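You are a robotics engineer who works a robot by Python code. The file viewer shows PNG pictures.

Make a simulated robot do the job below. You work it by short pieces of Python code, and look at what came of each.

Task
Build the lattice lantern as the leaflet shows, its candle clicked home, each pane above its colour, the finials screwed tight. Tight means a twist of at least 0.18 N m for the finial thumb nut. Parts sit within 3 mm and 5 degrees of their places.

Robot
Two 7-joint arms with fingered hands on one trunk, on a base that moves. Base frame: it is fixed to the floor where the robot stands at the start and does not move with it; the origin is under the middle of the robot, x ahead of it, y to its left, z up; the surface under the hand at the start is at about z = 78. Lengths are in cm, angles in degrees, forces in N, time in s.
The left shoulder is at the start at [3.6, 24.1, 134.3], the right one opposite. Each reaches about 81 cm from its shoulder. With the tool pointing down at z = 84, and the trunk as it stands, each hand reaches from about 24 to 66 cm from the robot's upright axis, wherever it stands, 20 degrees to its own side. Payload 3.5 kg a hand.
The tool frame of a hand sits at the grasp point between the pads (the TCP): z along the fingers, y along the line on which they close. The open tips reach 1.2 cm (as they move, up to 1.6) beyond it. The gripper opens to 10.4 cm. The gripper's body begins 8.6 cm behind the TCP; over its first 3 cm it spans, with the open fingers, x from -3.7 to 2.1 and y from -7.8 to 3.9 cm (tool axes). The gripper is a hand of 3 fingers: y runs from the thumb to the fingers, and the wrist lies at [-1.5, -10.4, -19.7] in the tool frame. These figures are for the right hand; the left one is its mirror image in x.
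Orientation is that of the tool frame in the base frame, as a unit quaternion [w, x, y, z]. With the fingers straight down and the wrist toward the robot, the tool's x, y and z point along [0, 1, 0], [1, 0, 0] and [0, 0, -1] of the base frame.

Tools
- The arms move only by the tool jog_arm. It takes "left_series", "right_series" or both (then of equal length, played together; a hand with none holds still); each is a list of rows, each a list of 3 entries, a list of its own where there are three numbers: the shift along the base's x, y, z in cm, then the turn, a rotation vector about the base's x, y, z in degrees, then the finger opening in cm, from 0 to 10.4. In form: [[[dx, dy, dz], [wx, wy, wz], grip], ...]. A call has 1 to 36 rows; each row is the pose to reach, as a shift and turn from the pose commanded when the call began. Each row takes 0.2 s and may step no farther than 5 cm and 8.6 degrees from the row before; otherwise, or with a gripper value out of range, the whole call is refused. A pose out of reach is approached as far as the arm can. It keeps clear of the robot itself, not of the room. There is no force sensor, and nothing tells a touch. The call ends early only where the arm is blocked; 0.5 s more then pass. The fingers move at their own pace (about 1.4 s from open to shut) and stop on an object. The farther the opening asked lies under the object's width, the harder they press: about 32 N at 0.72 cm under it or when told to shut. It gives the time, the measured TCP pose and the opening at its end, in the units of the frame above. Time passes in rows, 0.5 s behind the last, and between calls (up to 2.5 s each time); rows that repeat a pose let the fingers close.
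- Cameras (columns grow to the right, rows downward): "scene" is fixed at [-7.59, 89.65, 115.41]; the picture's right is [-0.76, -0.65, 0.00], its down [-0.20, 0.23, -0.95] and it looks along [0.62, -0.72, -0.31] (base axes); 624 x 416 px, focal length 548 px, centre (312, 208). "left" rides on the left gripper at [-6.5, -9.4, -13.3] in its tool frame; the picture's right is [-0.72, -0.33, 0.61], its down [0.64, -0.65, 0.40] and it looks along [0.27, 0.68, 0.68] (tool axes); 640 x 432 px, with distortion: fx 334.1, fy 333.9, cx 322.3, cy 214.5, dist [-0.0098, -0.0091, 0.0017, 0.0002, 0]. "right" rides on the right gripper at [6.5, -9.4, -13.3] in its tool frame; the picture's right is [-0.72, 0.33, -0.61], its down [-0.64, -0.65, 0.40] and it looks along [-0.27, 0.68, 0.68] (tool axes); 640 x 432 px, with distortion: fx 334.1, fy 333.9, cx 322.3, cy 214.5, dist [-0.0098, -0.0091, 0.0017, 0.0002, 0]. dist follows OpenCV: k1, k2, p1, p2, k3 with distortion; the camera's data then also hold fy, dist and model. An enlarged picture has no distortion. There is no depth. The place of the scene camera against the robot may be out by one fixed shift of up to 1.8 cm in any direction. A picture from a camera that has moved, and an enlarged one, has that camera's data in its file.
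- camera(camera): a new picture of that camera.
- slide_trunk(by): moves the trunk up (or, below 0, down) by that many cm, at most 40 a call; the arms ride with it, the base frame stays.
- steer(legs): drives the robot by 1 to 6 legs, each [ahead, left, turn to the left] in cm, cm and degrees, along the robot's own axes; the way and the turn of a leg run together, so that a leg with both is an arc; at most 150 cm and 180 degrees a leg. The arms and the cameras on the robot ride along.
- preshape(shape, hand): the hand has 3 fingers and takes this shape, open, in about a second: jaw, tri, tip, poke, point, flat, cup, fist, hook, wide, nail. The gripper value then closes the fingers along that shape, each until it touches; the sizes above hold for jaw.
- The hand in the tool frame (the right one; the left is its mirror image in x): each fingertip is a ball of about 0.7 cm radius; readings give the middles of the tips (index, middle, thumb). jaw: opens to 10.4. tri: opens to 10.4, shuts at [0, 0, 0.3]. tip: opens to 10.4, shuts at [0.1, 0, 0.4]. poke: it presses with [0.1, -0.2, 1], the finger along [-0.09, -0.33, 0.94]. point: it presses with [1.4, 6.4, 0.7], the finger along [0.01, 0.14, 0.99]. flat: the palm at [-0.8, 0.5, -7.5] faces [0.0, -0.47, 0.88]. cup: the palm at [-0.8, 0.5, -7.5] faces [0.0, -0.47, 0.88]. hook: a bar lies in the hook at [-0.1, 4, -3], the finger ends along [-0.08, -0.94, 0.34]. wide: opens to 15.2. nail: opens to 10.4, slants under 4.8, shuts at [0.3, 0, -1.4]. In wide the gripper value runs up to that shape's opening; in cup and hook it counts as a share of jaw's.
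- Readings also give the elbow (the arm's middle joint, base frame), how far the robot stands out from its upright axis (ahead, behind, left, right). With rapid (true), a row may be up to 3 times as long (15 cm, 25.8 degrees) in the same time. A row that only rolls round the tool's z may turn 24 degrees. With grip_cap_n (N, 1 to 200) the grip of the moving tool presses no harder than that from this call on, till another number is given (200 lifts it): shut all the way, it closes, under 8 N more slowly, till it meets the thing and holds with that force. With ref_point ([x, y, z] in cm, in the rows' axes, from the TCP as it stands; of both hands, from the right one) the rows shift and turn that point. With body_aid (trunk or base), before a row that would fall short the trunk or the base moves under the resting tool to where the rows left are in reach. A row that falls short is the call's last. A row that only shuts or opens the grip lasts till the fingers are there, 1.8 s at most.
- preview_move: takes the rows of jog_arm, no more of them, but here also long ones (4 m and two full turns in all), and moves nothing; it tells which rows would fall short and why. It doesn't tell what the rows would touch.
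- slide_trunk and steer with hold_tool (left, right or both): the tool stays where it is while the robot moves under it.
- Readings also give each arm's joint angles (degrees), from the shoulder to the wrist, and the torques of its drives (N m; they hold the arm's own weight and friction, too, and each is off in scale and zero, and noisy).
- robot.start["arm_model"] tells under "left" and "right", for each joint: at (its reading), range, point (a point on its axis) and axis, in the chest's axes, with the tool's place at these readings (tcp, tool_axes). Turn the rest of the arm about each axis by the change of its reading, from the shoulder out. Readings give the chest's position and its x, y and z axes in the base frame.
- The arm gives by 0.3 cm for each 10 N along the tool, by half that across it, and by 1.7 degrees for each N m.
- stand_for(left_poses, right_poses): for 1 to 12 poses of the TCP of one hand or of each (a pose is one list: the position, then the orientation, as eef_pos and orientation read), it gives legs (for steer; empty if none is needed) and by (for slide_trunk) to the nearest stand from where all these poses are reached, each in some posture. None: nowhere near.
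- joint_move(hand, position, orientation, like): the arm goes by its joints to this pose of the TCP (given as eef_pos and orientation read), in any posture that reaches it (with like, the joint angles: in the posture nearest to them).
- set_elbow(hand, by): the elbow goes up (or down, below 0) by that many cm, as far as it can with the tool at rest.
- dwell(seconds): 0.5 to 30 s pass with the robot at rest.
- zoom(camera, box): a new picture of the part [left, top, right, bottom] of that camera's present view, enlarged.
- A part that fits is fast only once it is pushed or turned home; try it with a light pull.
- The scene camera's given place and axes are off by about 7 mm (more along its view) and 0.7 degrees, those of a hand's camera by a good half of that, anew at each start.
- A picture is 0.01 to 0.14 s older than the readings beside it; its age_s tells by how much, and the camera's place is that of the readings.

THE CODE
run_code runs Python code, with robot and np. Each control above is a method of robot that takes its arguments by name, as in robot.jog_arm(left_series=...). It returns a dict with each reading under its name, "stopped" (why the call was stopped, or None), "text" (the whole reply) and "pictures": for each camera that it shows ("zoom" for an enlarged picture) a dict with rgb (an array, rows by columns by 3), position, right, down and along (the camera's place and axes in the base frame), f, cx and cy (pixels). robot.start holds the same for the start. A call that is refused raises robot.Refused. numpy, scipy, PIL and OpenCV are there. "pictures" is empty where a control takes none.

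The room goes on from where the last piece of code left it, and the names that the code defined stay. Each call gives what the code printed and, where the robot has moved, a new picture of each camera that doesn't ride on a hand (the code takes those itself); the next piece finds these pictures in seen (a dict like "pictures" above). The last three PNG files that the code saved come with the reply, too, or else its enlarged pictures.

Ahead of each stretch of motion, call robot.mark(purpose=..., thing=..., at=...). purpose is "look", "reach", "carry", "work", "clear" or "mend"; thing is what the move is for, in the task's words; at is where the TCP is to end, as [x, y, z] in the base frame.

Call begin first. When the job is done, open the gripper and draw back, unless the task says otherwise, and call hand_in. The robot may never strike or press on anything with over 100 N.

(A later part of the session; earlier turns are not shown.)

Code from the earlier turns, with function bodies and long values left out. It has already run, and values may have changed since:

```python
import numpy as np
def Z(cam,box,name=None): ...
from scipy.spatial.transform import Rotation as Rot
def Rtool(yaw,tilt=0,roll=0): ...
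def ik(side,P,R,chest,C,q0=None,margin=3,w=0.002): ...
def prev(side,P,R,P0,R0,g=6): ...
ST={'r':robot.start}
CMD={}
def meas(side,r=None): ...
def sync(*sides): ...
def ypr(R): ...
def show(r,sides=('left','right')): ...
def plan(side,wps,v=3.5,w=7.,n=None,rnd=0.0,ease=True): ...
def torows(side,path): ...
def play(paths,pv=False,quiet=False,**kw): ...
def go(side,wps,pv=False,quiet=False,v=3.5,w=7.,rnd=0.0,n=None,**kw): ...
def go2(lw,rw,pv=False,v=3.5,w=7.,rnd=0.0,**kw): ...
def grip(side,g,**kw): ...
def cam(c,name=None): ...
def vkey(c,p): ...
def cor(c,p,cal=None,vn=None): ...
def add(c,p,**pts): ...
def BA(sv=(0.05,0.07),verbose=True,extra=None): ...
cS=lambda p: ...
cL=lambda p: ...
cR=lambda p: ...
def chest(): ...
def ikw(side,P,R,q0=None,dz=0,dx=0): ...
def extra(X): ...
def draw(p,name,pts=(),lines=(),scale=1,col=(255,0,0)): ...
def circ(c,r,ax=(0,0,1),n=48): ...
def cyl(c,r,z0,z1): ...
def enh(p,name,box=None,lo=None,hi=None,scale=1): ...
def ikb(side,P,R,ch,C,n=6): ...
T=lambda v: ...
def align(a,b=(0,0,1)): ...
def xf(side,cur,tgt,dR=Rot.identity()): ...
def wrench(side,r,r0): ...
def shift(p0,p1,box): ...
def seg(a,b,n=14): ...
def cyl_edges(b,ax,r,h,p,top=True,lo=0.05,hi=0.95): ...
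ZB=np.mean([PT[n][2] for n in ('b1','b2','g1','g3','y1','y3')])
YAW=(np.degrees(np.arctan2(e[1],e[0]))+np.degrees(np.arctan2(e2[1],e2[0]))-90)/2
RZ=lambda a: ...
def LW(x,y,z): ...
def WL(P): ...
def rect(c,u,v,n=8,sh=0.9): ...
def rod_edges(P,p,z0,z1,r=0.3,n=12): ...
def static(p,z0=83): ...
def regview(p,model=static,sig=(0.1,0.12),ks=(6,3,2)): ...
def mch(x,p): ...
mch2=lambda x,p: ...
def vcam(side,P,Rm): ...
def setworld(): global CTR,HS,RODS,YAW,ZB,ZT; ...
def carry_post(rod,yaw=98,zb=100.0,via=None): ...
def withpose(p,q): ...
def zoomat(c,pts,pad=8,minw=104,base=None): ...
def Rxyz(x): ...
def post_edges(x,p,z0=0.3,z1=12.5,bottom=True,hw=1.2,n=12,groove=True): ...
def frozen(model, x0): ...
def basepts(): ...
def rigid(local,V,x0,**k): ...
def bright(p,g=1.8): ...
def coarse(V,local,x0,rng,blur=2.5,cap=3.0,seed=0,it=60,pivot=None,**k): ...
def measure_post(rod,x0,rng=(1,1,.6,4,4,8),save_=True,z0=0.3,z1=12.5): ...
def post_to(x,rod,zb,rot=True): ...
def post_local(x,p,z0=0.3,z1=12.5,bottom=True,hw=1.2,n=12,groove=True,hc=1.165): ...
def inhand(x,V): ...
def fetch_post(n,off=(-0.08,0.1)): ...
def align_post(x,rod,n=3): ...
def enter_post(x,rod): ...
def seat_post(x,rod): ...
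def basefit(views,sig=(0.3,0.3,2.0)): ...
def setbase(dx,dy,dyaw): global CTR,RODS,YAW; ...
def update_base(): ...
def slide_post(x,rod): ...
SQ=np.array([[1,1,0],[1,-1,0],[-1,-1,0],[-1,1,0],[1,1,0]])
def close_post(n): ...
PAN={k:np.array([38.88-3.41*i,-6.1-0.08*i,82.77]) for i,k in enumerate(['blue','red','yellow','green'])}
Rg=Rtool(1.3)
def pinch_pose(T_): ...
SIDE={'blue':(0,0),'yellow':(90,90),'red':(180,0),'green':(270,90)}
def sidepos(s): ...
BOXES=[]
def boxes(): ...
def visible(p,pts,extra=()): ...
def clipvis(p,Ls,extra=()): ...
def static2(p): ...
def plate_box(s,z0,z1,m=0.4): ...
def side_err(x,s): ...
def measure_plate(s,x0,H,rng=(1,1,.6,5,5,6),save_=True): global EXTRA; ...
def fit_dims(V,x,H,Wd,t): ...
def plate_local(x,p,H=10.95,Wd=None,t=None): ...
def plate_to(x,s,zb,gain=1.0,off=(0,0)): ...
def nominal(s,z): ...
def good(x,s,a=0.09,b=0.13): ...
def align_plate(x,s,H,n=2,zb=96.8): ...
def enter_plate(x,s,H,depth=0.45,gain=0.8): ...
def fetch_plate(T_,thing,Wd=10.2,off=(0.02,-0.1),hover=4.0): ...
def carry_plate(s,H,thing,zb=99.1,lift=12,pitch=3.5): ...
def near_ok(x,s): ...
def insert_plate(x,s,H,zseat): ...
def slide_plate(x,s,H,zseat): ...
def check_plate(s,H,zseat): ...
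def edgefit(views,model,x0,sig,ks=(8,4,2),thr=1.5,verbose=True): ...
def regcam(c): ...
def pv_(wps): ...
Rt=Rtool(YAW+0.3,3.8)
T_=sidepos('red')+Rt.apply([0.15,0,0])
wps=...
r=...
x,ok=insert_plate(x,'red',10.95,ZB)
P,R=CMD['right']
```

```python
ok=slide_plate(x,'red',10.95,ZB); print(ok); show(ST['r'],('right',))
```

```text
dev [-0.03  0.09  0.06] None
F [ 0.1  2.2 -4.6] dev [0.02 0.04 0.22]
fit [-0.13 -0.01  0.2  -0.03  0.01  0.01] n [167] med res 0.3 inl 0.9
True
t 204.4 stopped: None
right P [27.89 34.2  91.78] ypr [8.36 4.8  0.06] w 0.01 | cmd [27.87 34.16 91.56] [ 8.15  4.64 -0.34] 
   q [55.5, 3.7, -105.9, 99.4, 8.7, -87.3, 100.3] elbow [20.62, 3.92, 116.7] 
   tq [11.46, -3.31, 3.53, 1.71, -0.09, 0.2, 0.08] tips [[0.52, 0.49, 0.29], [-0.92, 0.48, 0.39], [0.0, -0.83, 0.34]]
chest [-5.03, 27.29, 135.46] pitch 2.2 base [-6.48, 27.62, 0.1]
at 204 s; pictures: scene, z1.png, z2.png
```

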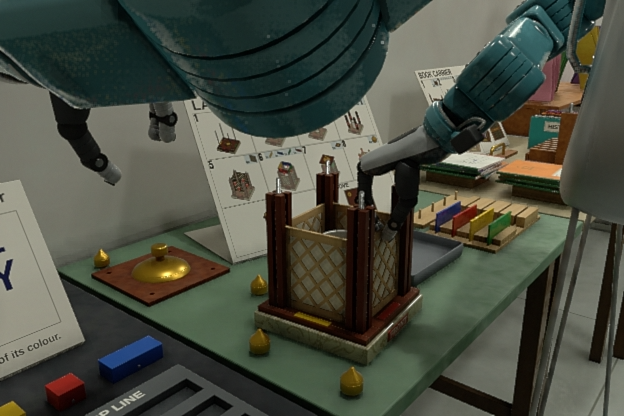

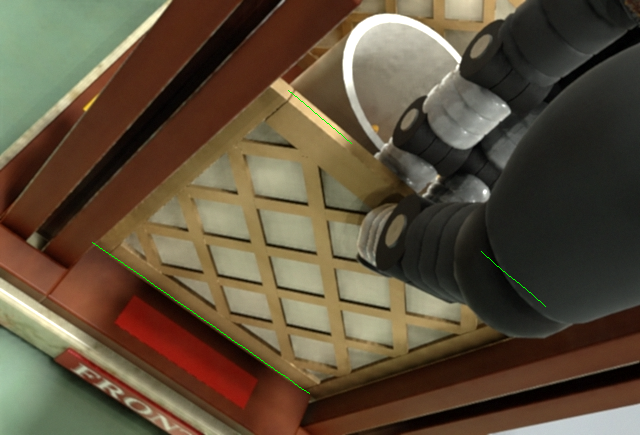

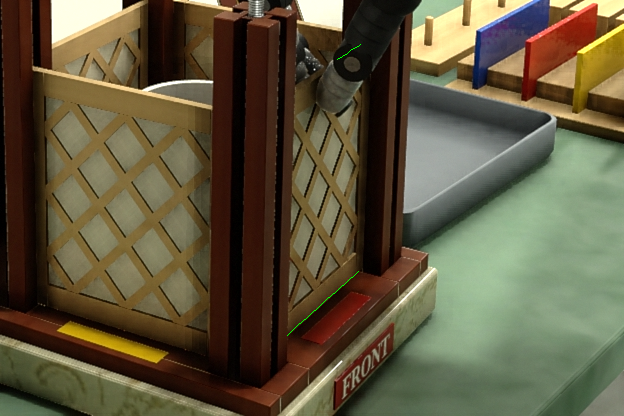

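```python
BOXES.append(plate_box('red',80,92.2,0.2))
def fetch_plate(T_,thing,Wd=10.2,off=(0.0,-0.08),hover=4.0):
    P,R=CMD['right']; G_=pinch_pose(T_)+[off[0],off[1],0]; y0=ypr(R)[0]
    robot.mark(purpose='clear',thing=thing,at=[P[0],P[1],101])
    grip('right',1.7,quiet=True)
    robot.mark(purpose='reach',thing=thing,at=G_.tolist())
    wps=[([P[0],P[1],101.5],R,1.7,2.6),([max(33,0.8*P[0]+0.2*G_[0]),min(P[1]-9,21),102],Rtool(0.7*y0),1.7,4),(G_+[1,2,hover+4],Rtool(1.3+0.05*y0),1.7,4.2),(G_+[0,0,hover-1],Rg,1.7,2.8),(G_,Rg,1.7,1.2)]
    r=go('right',wps,pv=True,rnd=0.7,w=8)
    if 'every row' not in r['text']: return
    r=go('right',wps,rnd=0.7,w=8)
    P,R=meas('right'); print('plate in tool',R.inv().apply(T_-P))
    p=cR(Z('right',[170,170,430,400])); draw(bright(p,1.5),'z1.png',lines=[T_+RZ(1.3).apply(SQ*[0.18,Wd/2,0])],col=(0,255,0))
    update_base()
fetch_plate(PAN['blue'],'blue pane')
```

```text
20 rows; every row is in reach
right fingertips at the last pose, as now bent (base frame): [[40.3, -5.4, 82.0], [40.3, -7.0, 82.0], [37.1, -6.1, 82.1]]
t 210.0 stopped: None
right P [38.85 -5.87 82.59] ypr [ 1.46 -0.08  0.24] w 1.67 | cmd [38.88 -6.06 82.37] [ 1.3 -0.   0. ] 
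   q [50.4, 53.3, -96.9, 83.8, 11.6, -29.3, 83.0] elbow [12.02, -18.92, 121.52] 
   tq [12.35, 4.05, 4.05, 0.43, -0.22, 0.26, 0.16] tips [[0.64, 1.5, 0.32], [-1.0, 1.4, 0.48], [-0.06, -1.79, 0.23]]
chest [-5.0, 27.31, 135.48] pitch 2.3 base [-6.48, 27.63, 0.1]
plate in tool [-0.23  0.02 -0.18]
fit [ 0.03 -0.02  0.03] n [106, 153] med res 0.51 inl 0.83
at 210 s; pictures: scene, z1.png
```

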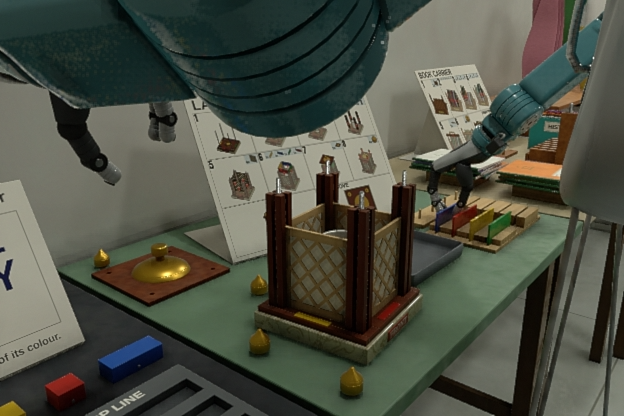

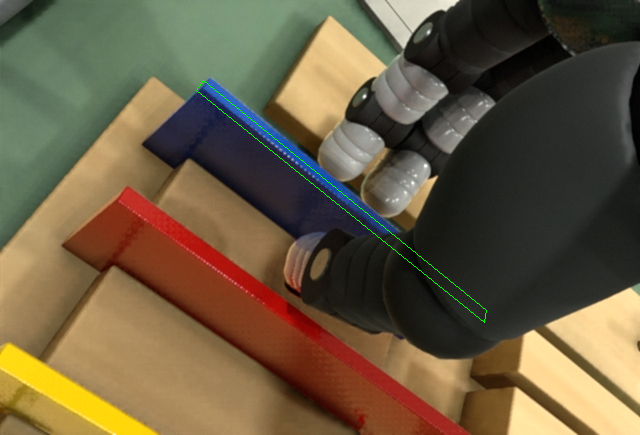

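```python
def carry_pane(s,zb=99.0,pitch=3.8):
    H=4.0; P,R=CMD['right']; yw=YAW+SIDE[s][1]; Rt=Rtool(yw+0.2,pitch); T_=sidepos(s)+Rt.apply([0.15,0,0]); T_[2]=zb+H-0.45
    robot.mark(purpose='carry',thing=s+' pane',at=[T_[0],T_[1],95.9])
    mid=np.array([max(34,0.5*(P[0]+T_[0])+1),18,T_[2]+1.0])
    wps=[(P+[0,0,2.2],R,None,1.3),(P+[0,0,7],R,None,3.0),(mid,Rtool(0.75*yw,pitch),None,4.2),(T_+[0,0,0.3],Rt,None,3.2),(T_,Rt,None,1)]
    r=go('right',wps,pv=True,rnd=0.8,w=8)
    if 'every row' not in r['text']: return None,None
    r=go('right',wps,rnd=0.8,w=8)
    return measure_plate(s,nominal(s,zb),H,rng=(1.0,1.0,.7,7,7,6))
r=play({'right':[(CMD['right'][0]+[0.05,0,-0.12],CMD['right'][1],1.7),(CMD['right'][0]+[0.05,0,-0.12],CMD['right'][1],0.0),(CMD['right'][0]+[0.05,0,-0.12],CMD['right'][1],0.0)]},grip_cap_n=14,quiet=True); print(r['right_width'],r['right_fingertips'])
if r['right_width']>0.5: r=grip('right',0.0)
x,V=carry_pane('blue')
y,m=fit_dims(V,x,4.0,10.2,0.38)
```

```text
0.02 [[0.74, 0.44, 0.56], [-1.09, 0.63, 0.31], [0.11, -0.94, 0.34]]
17 rows; every row is in reach
right fingertips at the last pose, as now bent (base frame): [[39.6, 36.7, 102.1], [39.9, 34.9, 102.3], [38.2, 35.9, 102.2]]
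t 215.4 stopped: None
right P [ 39.11  36.1  102.5 ] ypr [ 7.79  3.82 -0.02] w 0.01 | cmd [ 39.18  35.88 102.55] [7.74 3.8  0.  ] 
   q [70.3, 1.6, -92.4, 90.6, 27.3, -82.9, 85.7] elbow [25.13, 5.26, 123.9] 
   tq [16.99, -2.26, 5.18, 1.84, -0.51, 0.28, 0.14] tips [[0.8, 0.31, 0.33], [-1.12, 0.61, 0.42], [0.02, -0.93, 0.26]]
chest [-4.98, 27.3, 135.41] pitch 2.3 base [-6.48, 27.62, 0.1]
fit [ 0.01 -0.02  0.09 -0.04  0.03  0.03] n [103] med res 0.27 inl 0.93
fit [ 0.07 -0.06  0.03 -0.05 -0.04  0.03] n [173] med res 0.27 inl 0.96
coarse [38.92 35.85 99.13  0.12  0.02 13.52] 0.77
fit [38.9  35.87 99.17  0.46  1.36 14.38] n [55, 51, 60, 29, 47, 19, 58, 55] med res 0.54 inl 0.82
>> {'across': np.float64(-0.284), 'along': np.float64(0.177), 'z': np.float64(99.17), 'inplane': np.float64(0.63), 'lean': np.float64(1.28), 'yaw': np.float64(6.84)}
fit [38.95 35.86 99.16  0.72  0.83 14.58  3.93 10.24  0.39] n [59, 52, 52, 29, 38, 18, 52, 59] med res 0.32 inl 0.92
at 215 s; pictures: scene, z1.png, z2.png
```

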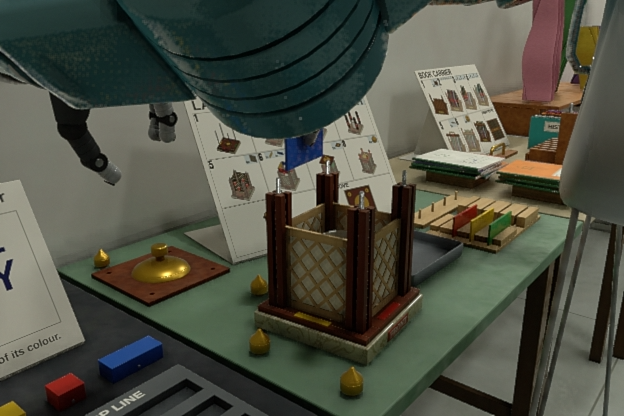

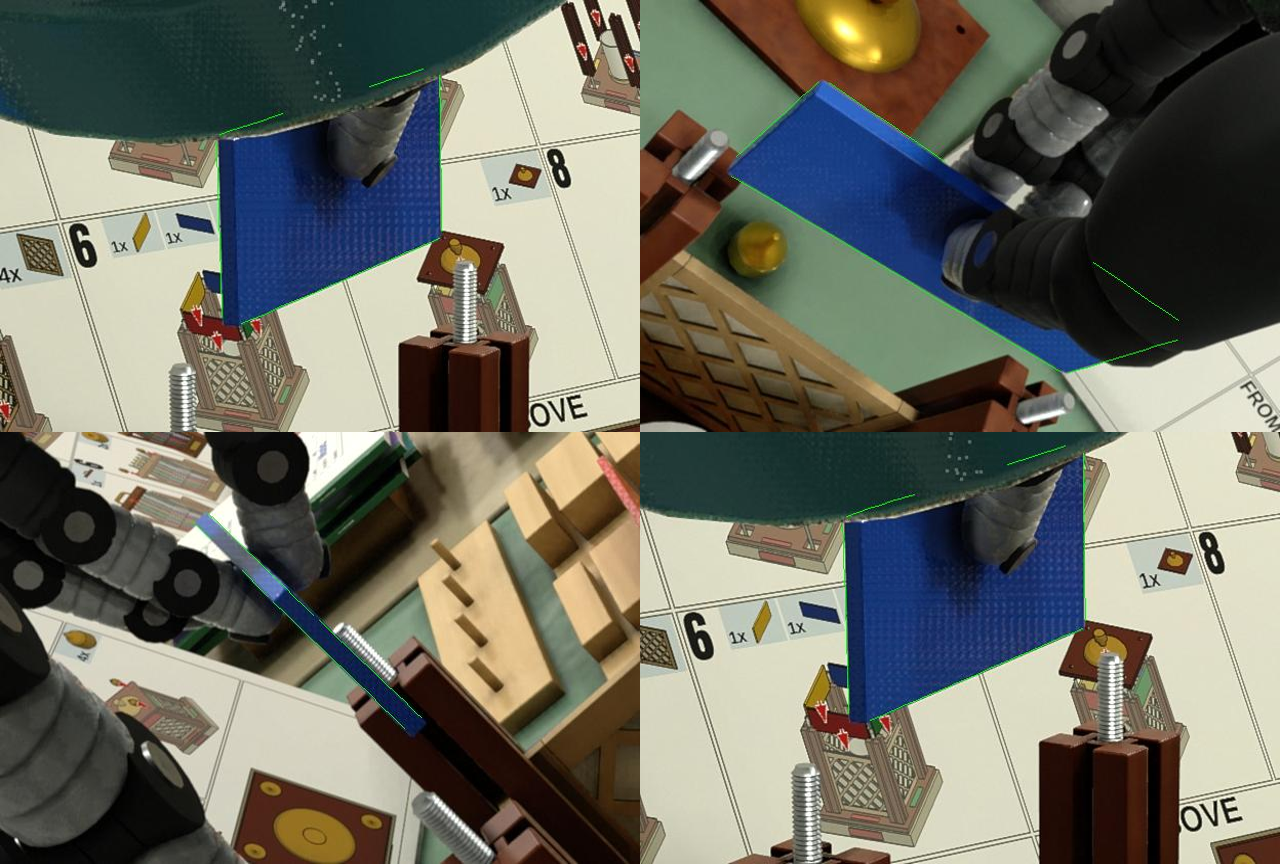

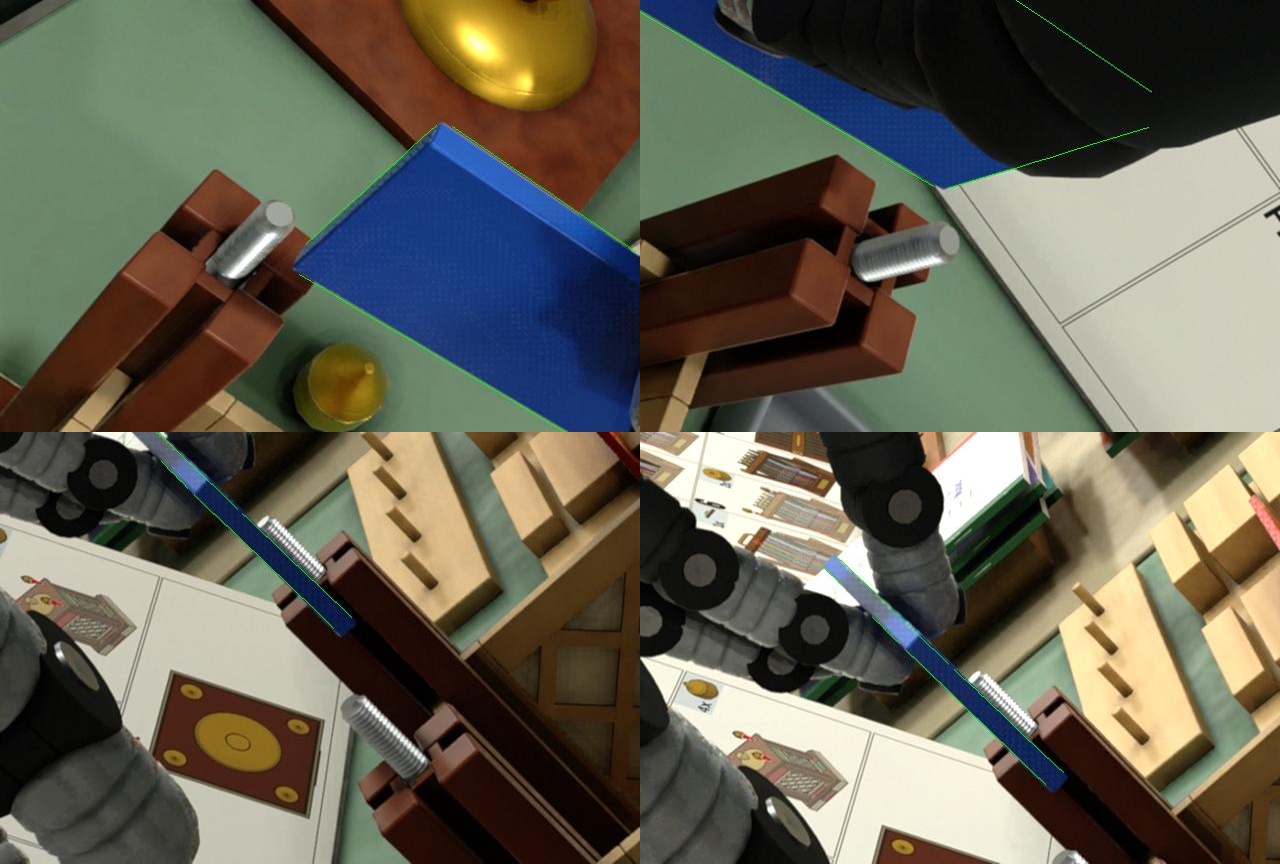

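```python
x,ok=insert_plate(y[:6],'blue',3.95,92.27)
```

```text
fit [-0.07  0.1   0.09  0.01  0.04  0.  ] n [97] med res 0.26 inl 0.9
fit [ 0.08 -0.07  0.03 -0.05 -0.04  0.02] n [168] med res 0.25 inl 0.95
coarse [39.1  35.69 96.89 -0.12  0.22  7.7 ] 0.86
fit [39.08 35.72 96.9   0.07  0.44  7.48] n [55, 54, 59, 31, 45, 18, 58, 58] med res 0.28 inl 0.86
>> {'across': np.float64(-0.124), 'along': np.float64(0.003), 'z': np.float64(96.9), 'inplane': np.float64(0.13), 'lean': np.float64(0.43), 'yaw': np.float64(-0.06)}
F [-0.8 -0.6  0.8]
fit [-0.12  0.03  0.13 -0.01  0.05 -0.03] n [90] med res 0.27 inl 0.92
fit [ 0.09 -0.02  0.07 -0.06 -0.03  0.02] n [170] med res 0.28 inl 0.95
coarse [39.33 35.67 95.97 -0.78  0.07  7.06] 0.85
fit [39.29 35.7  95.99 -0.13  0.29  7.03] n [48, 50, 47, 28, 37, 16, 47, 49] med res 0.63 inl 0.8
>> {'across': np.float64(0.081), 'along': np.float64(-0.044), 'z': np.float64(95.99), 'inplane': np.float64(-0.09), 'lean': np.float64(0.31), 'yaw': np.float64(-0.5)}
entered True
at 218 s; pictures: scene, z1.png, z2.png
```

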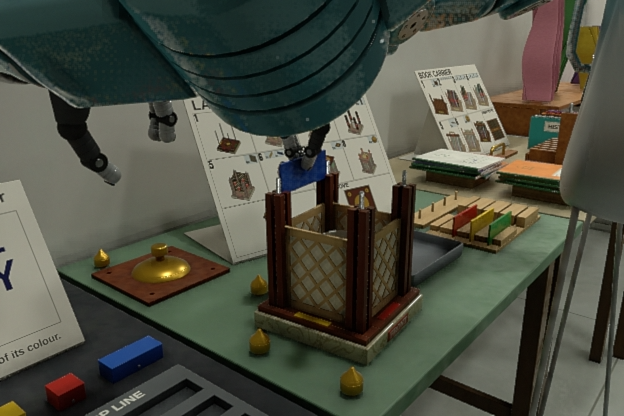

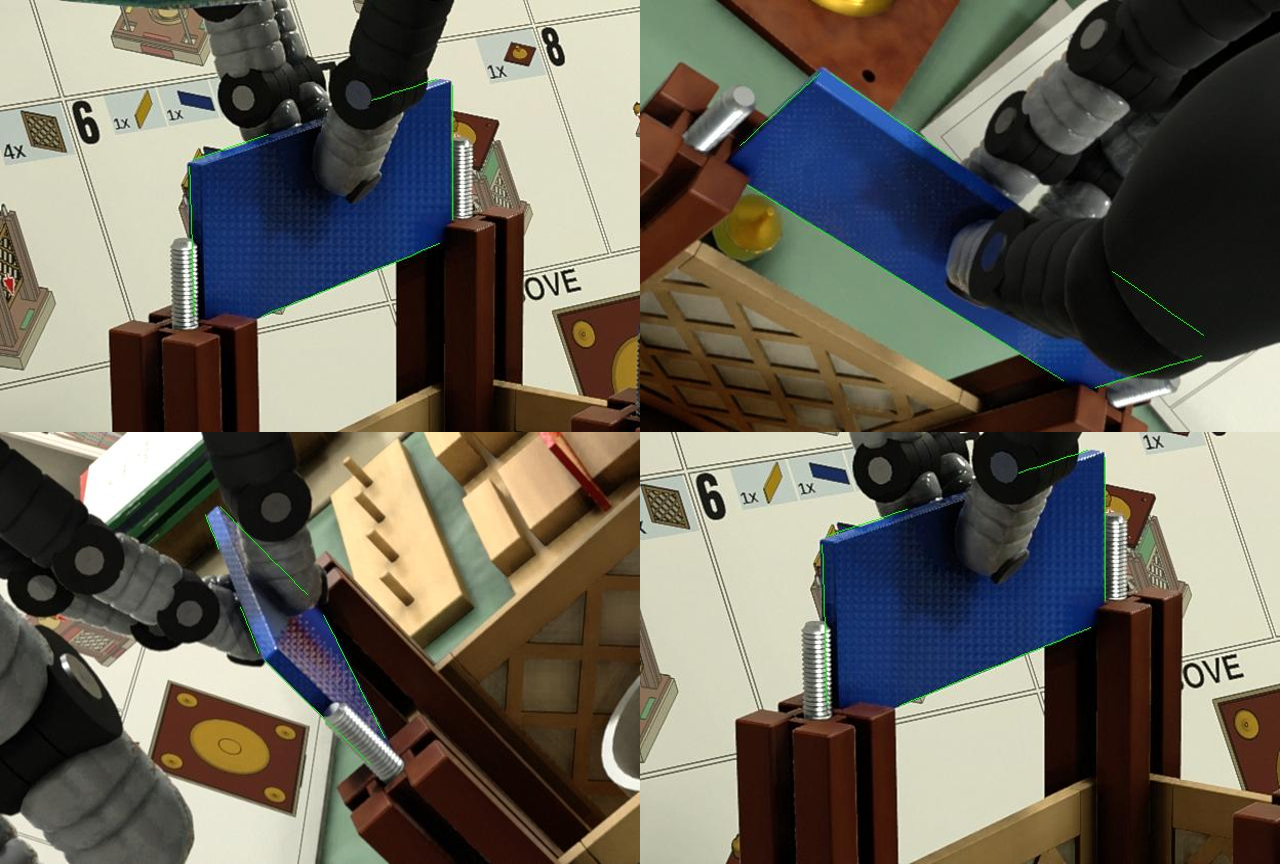

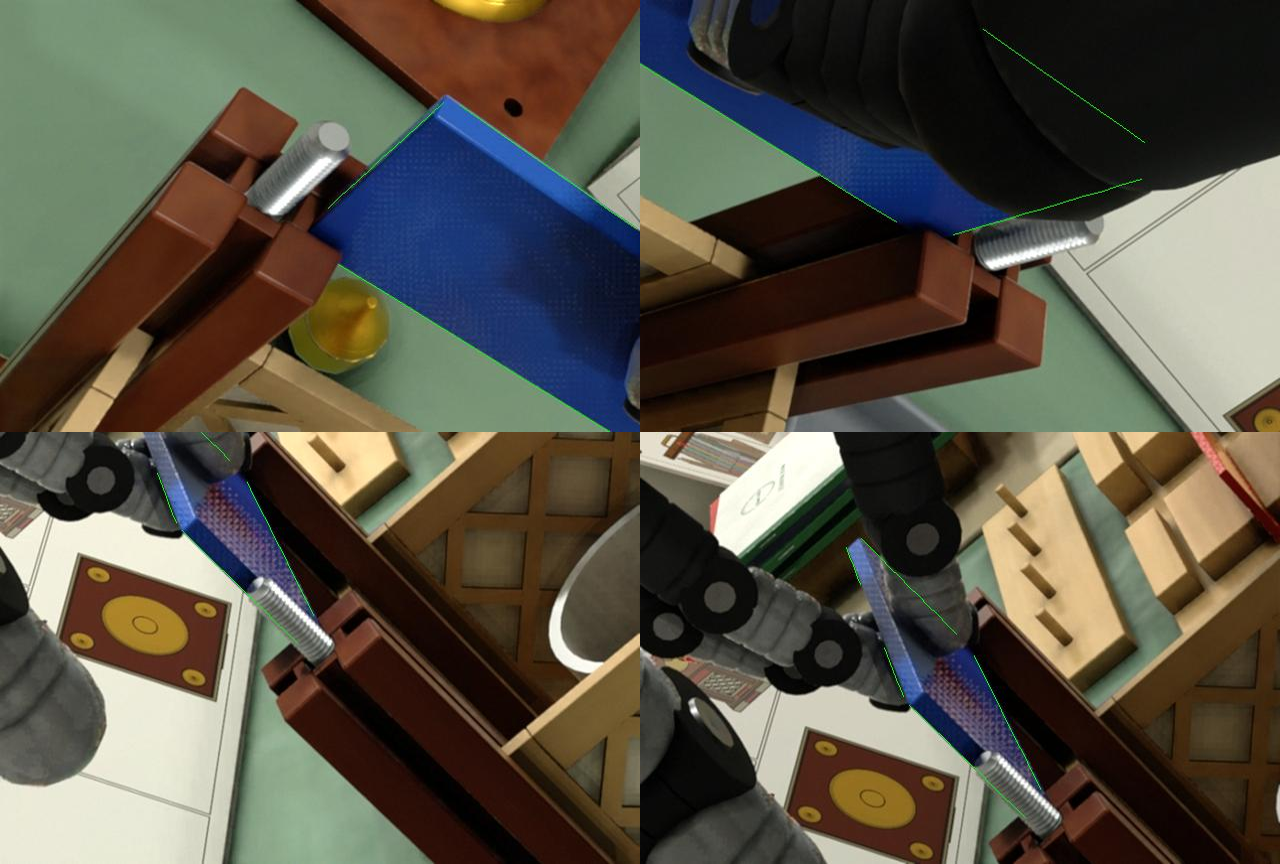

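```python
def slide_pane(x,s,H=3.95,zseat=92.27):
    P,R=CMD['right']; top=x[:3]+Rxyz(x).apply([0,0,H*0.7]); d=0.7*(sidepos(s)-top); d[2]=0; dz=x[2]-zseat; r0=ST['r']
    r=go('right',[(P+d+[0,0,-(dz-0.6)],R,None,1.0),(P+d+[0,0,-(dz+0.12)],R,None,0.4)],quiet=True); print('F',wrench('right',r,r0)[2],'dev',np.array(r['right_eef_pos'])-CMD['right'][0])
    check_plate(s,H,zseat)
slide_pane(x,'blue')
```

```text
F [-2.   0.8 -2.5] dev [-0.12  0.08  0.25]
fit [-0.11  0.07  0.21  0.02  0.02 -0.03] n [97] med res 0.28 inl 0.94
at 220 s; pictures: scene, z1.png, z2.png
```

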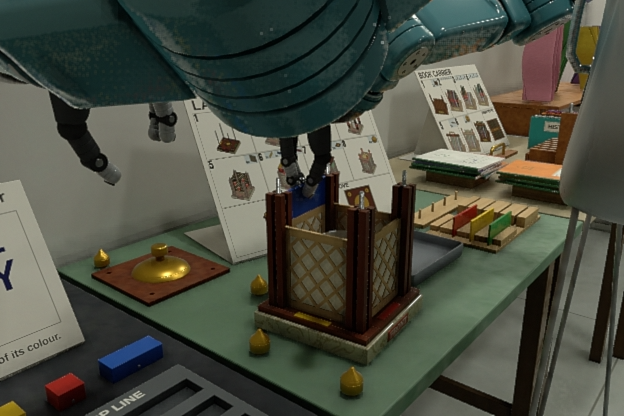

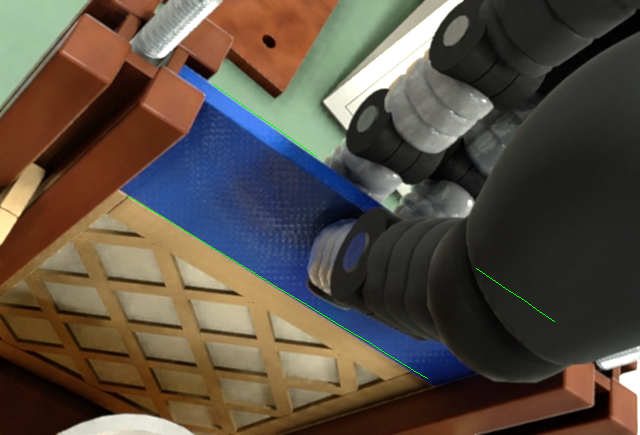

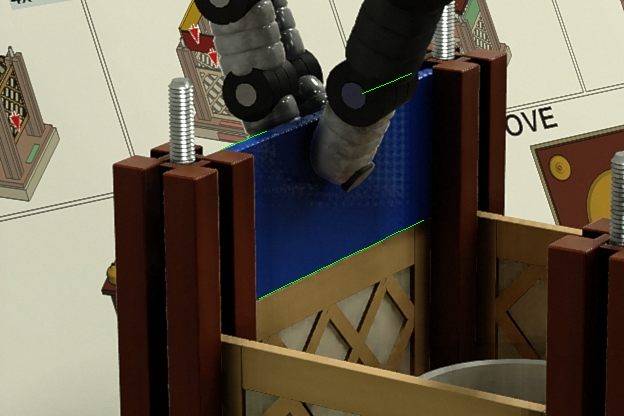

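```python
BOXES.append(plate_box('blue',92,96.15,0.2))
for k in PAN: PAN[k]=PAN[k]+[0.04,0,0.0]
fetch_plate(PAN['red'],'red pane',off=(0,-0.12))
```

```text
19 rows; every row is in reach
right fingertips at the last pose, as now bent (base frame): [[37.0, -5.4, 82.0], [37.0, -7.2, 82.0], [33.8, -6.1, 82.1]]
t 225.2 stopped: None
right P [35.34 -5.99 82.56] ypr [1.3  0.   0.32] w 1.62 | cmd [35.51 -6.18 82.37] [ 1.3 -0.   0. ] 
   q [41.0, 57.6, -88.0, 91.0, 6.5, -32.6, 82.7] elbow [8.6, -20.36, 121.06] 
   tq [10.81, 4.61, 4.09, 1.16, -0.24, 0.34, 0.16] tips [[0.75, 1.69, 0.48], [-1.16, 1.59, 0.37], [0.05, -1.68, 0.22]]
chest [-5.04, 27.26, 135.5] pitch 2.3 base [-6.48, 27.63, 0.1]
plate in tool [-0.19  0.17 -0.21]
fit [ 0.02 -0.02 -0.05] n [107, 151] med res 0.55 inl 0.86
at 225 s; pictures: scene, z1.png
```

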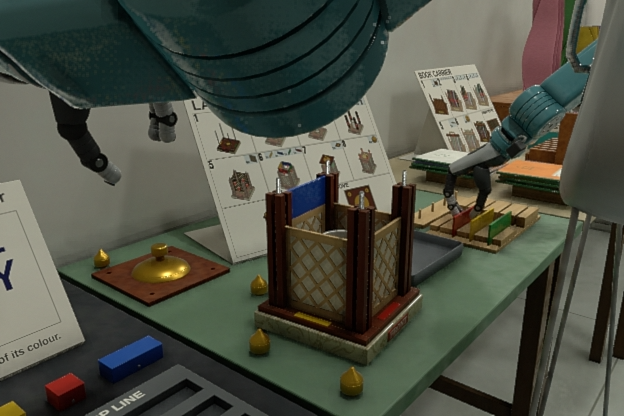

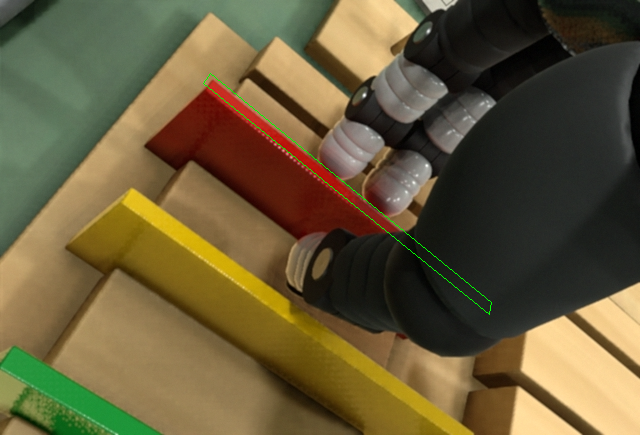

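```python
def pinch_pane(d):
    P,R=CMD['right']; P=P+np.array(d)
    r=play({'right':[(P,R,1.7),(P,R,0.0),(P,R,0.0)]},grip_cap_n=14,quiet=True); print(r['right_width'],r['right_fingertips'])
    if r['right_width']>0.5: r=grip('right',0.0)
def carry_pane(s,zb=99.0,pitch=3.8):
    H=3.95; P,R=CMD['right']; yw=YAW+SIDE[s][1]; Rt=Rtool(yw,pitch); T_=sidepos(s)+Rt.apply([0.15,0,0]); T_[2]=zb+H-0.45
    robot.mark(purpose='carry',thing=s+' pane',at=[T_[0],T_[1],95.9])
    mid=np.array([max(33,0.5*(P[0]+T_[0])+1),18,T_[2]+1.0])
    wps=[(P+[0,0,2.2],R,None,1.3),(P+[0,0,7],R,None,3.0),(mid,Rtool(0.75*yw,pitch),None,4.2),(T_+[0,0,0.3],Rt,None,3.2),(T_,Rt,None,1)]
    r=go('right',wps,pv=True,rnd=0.8,w=8)
    if 'every row' not in r['text']: return None,None
    r=go('right',wps,rnd=0.8,w=8)
    return measure_plate(s,nominal(s,zb),H,rng=(1.0,1.0,.7,7,7,10))
pinch_pane([0.12,0,-0.12])
x,V=carry_pane('red')
```

```text
0.11 [[0.51, 0.55, 0.33], [-1.04, 0.61, 0.23], [0.01, -0.81, 0.22]]
17 rows; every row is in reach
right fingertips at the last pose, as now bent (base frame): [[28.1, 35.0, 102.1], [28.4, 33.4, 102.2], [26.9, 34.3, 102.2]]
t 230.4 stopped: None
right P [ 27.64  34.53 102.8 ] ypr [7.62 3.99 0.14] w 0.0 | cmd [ 27.72  34.36 102.5 ] [7.54 3.8  0.  ] 
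   q [56.9, 3.4, -89.9, 113.1, 14.3, -104.1, 89.0] elbow [21.79, 4.49, 118.08] 
   tq [12.81, -3.39, 4.51, 2.17, -0.5, 0.23, 0.12] tips [[0.23, 0.53, 0.46], [-1.04, 0.61, 0.23], [-0.14, -0.78, 0.11]]
chest [-4.96, 27.24, 135.34] pitch 2.3 base [-6.48, 27.62, 0.1]
fit [-0.07  0.03  0.26  0.02  0.02 -0.02] n [195] med res 0.5 inl 0.89
fit [ 0.08 -0.06  0.04 -0.05 -0.05  0.03] n [173] med res 0.26 inl 0.96
coarse [27.79 34.2  99.36 -2.11 -1.94  8.15] 0.84
fit [27.78 34.18 99.35 -2.11 -1.26  8.14] n [55, 54, 54, 29, 55, 25, 56, 54] med res 0.44 inl 0.84
>> {'across': np.float64(0.037), 'along': np.float64(-0.038), 'z': np.float64(99.35), 'inplane': np.float64(-2.26), 'lean': np.float64(-0.97), 'yaw': np.float64(0.6)}
at 230 s; pictures: scene, z1.png, z2.png
```

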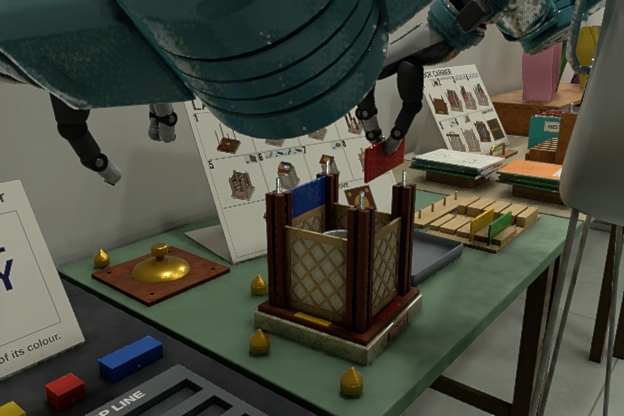

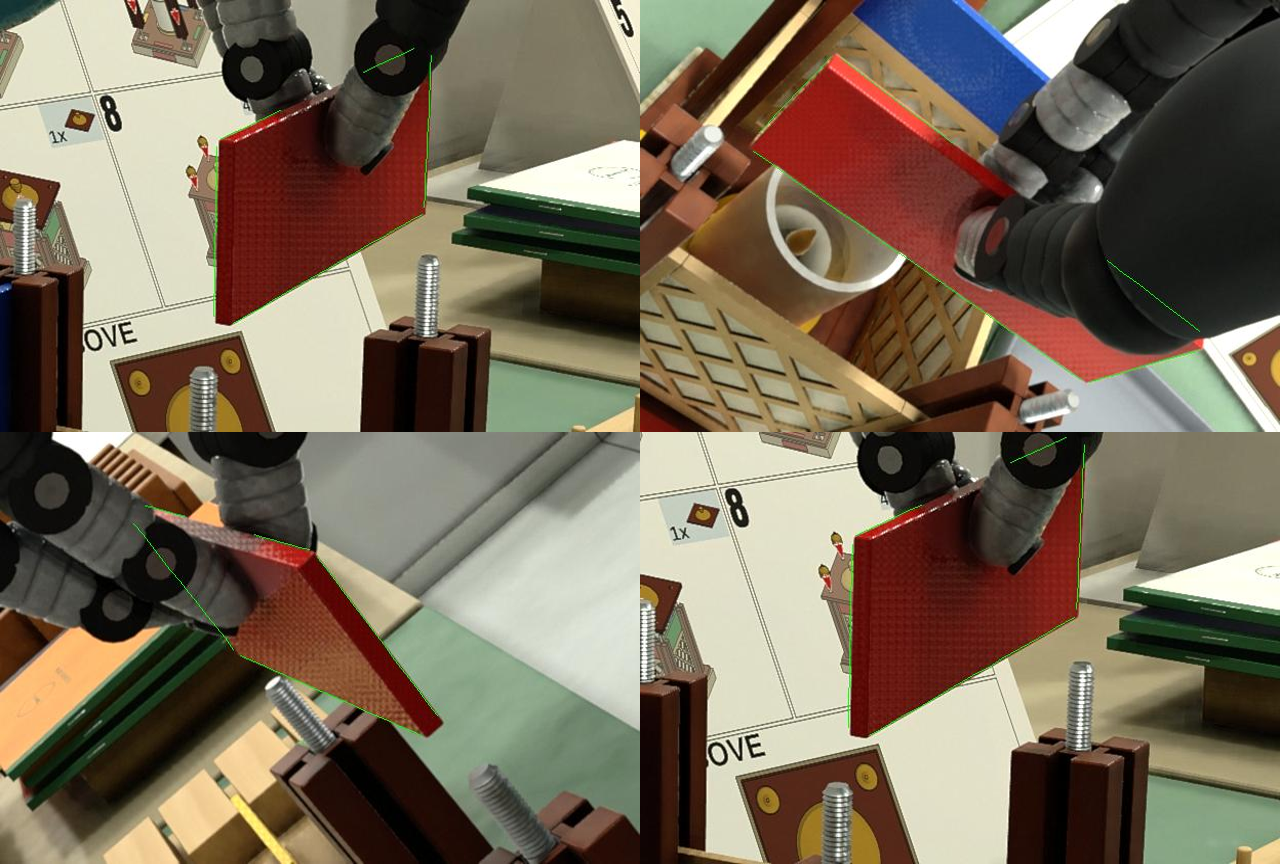

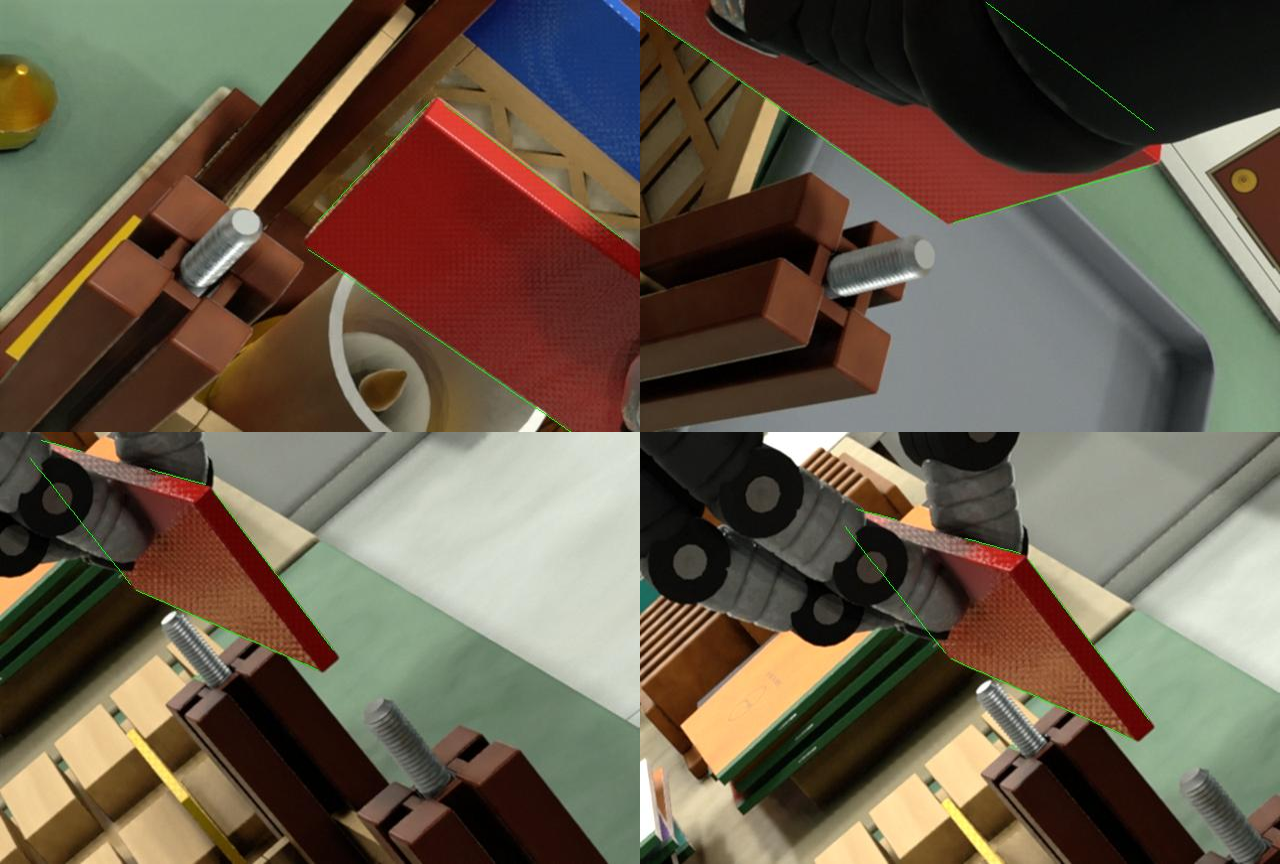

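```python
x,ok=insert_plate(x,'red',3.95,92.27)
if ok: slide_pane(x,'red')
```

```text
fit [-0.12 -0.02  0.25 -0.02  0.   -0.13] n [170] med res 0.5 inl 0.86
fit [ 0.07 -0.05  0.03 -0.06 -0.04  0.03] n [167] med res 0.26 inl 0.96
coarse [27.58 33.98 96.48  0.45  1.73 10.52] 0.8
fit [27.55 33.97 96.47  0.56  3.13 10.9 ] n [51, 53, 53, 28, 53, 22, 56, 52] med res 0.39 inl 0.85
>> {'across': np.float64(-0.221), 'along': np.float64(-0.213), 'z': np.float64(96.47), 'inplane': np.float64(0.97), 'lean': np.float64(3.02), 'yaw': np.float64(3.36)}
fit [-0.08 -0.03  0.18  0.02 -0.01 -0.01] n [186] med res 0.49 inl 0.9
fit [ 0.07 -0.07  0.03 -0.06 -0.04  0.02] n [165] med res 0.27 inl 0.98
coarse [27.85 34.27 96.81  1.06 -0.13  8.13] 0.81
fit [27.81 34.29 96.83  0.55 -0.07  7.99] n [55, 53, 55, 27, 50, 22, 54, 55] med res 0.36 inl 0.82
>> {'across': np.float64(0.086), 'along': np.float64(0.067), 'z': np.float64(96.83), 'inplane': np.float64(0.54), 'lean': np.float64(-0.14), 'yaw': np.float64(0.45)}
F [-1.7  0.9 -4.6]
fit [-0.09  0.11  0.28  0.01  0.01 -0.1 ] n [188] med res 0.49 inl 0.87
fit [ 0.07 -0.05  0.03 -0.06 -0.04  0.03] n [165] med res 0.24 inl 0.98
coarse [27.66 34.38 96.1   3.83  0.79  8.54] 0.82
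fit [27.65 34.35 96.11  3.29  0.7   8.31] n [47, 49, 54, 29, 55, 18, 55, 48] med res 0.51 inl 0.81
>> {'across': np.float64(-0.065), 'along': np.float64(0.15), 'z': np.float64(96.11), 'inplane': np.float64(3.36), 'lean': np.float64(0.26), 'yaw': np.float64(0.78)}
entered False
at 234 s; pictures: scene, z1.png, z2.png
```

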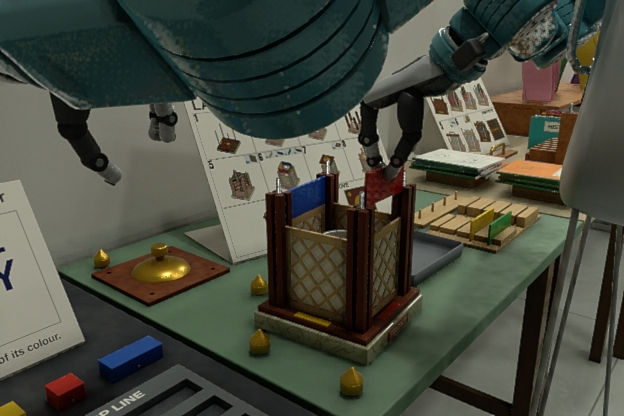

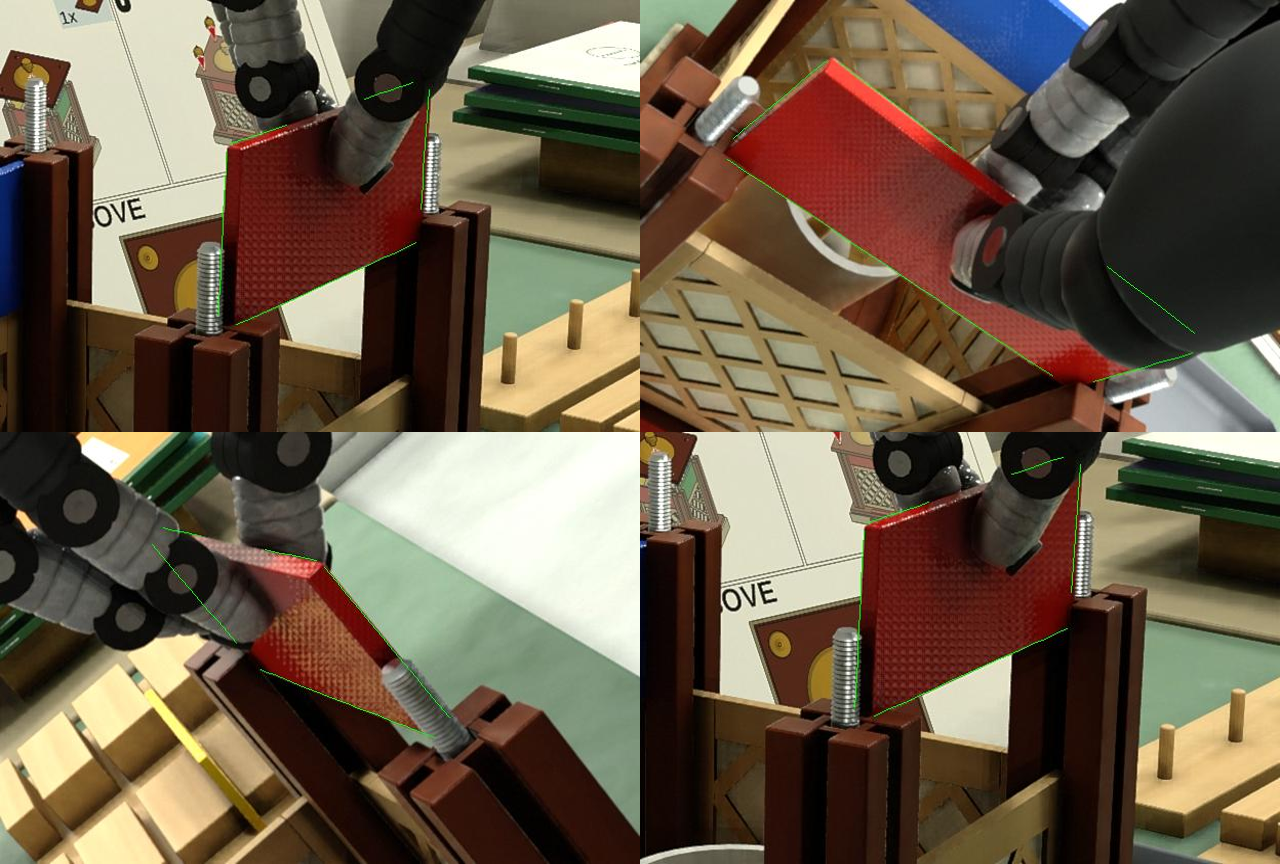

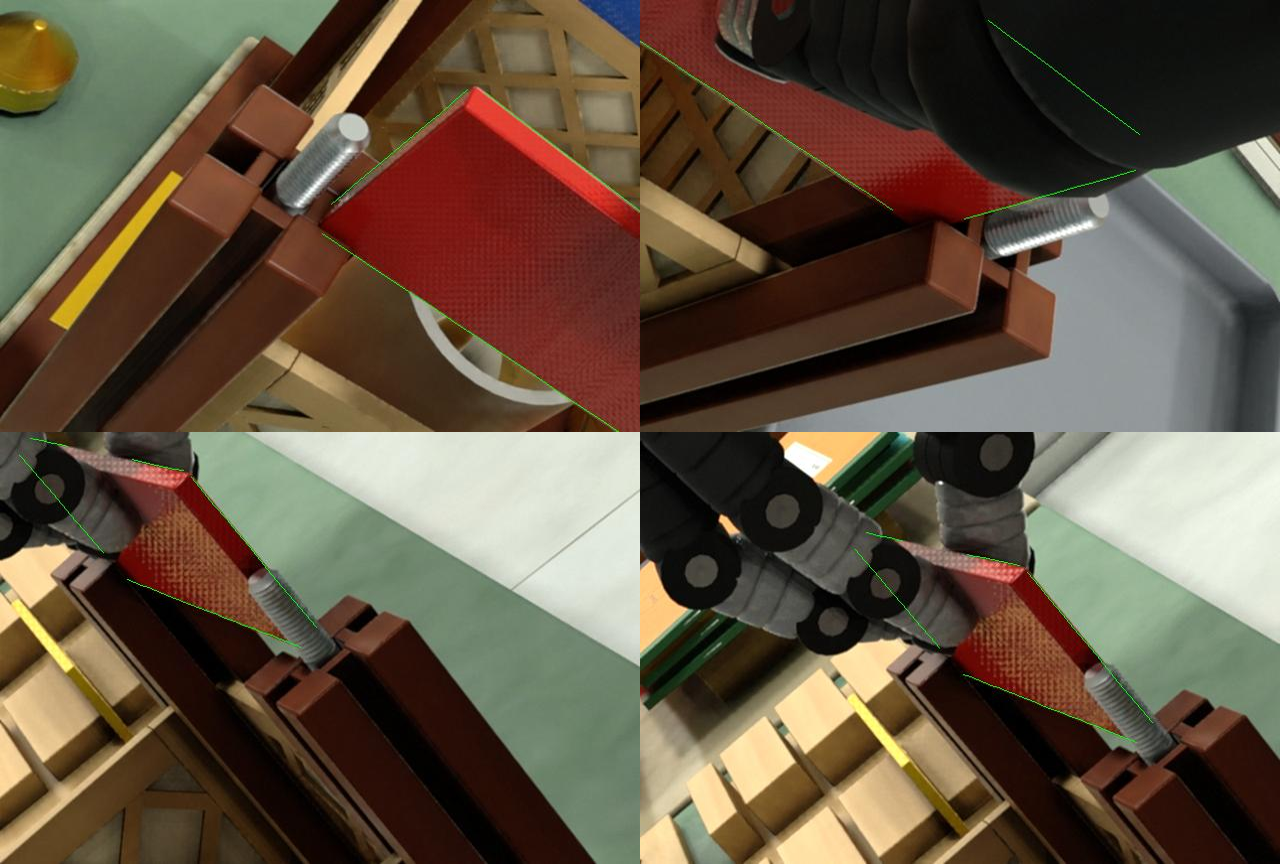

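```python
robot.mark(purpose='mend',thing='red pane',at=[27.7,34.3,95.9])
Pn,Rn=xf('right',x[:3],[*sidepos('red')[:2],96.5],RZ(-0.8)*Rot.from_rotvec(RZ(YAW).apply([np.radians(-1.5),0,0])))
P,R=CMD['right']; print(Pn-P)
r=play({'right':[(P+[0,0,0.35],R,0.0),(Pn+[0,0,0.1],Rn,0.0)]},quiet=True)
x,V=measure_plate('red',nominal('red',96.5),3.95,rng=(.5,.5,.5,5,5,4))
```

```text
[ 0.08 -0.05  0.38]
fit [-0.17  0.08  0.11 -0.01  0.03 -0.04] n [192] med res 0.42 inl 0.9
fit [ 0.09 -0.07  0.03 -0.06 -0.02  0.03] n [167] med res 0.24 inl 0.98
coarse [27.86 33.97 96.46 -2.05 -0.8   7.74] 0.82
fit [27.83 33.98 96.46 -2.26 -0.36  7.38] n [53, 51, 53, 29, 50, 21, 53, 53] med res 0.44 inl 0.85
>> {'across': np.float64(0.057), 'along': np.float64(-0.246), 'z': np.float64(96.46), 'inplane': np.float64(-2.29), 'lean': np.float64(-0.06), 'yaw': np.float64(-0.15)}
at 235 s; pictures: scene, z1.png, z2.png
```

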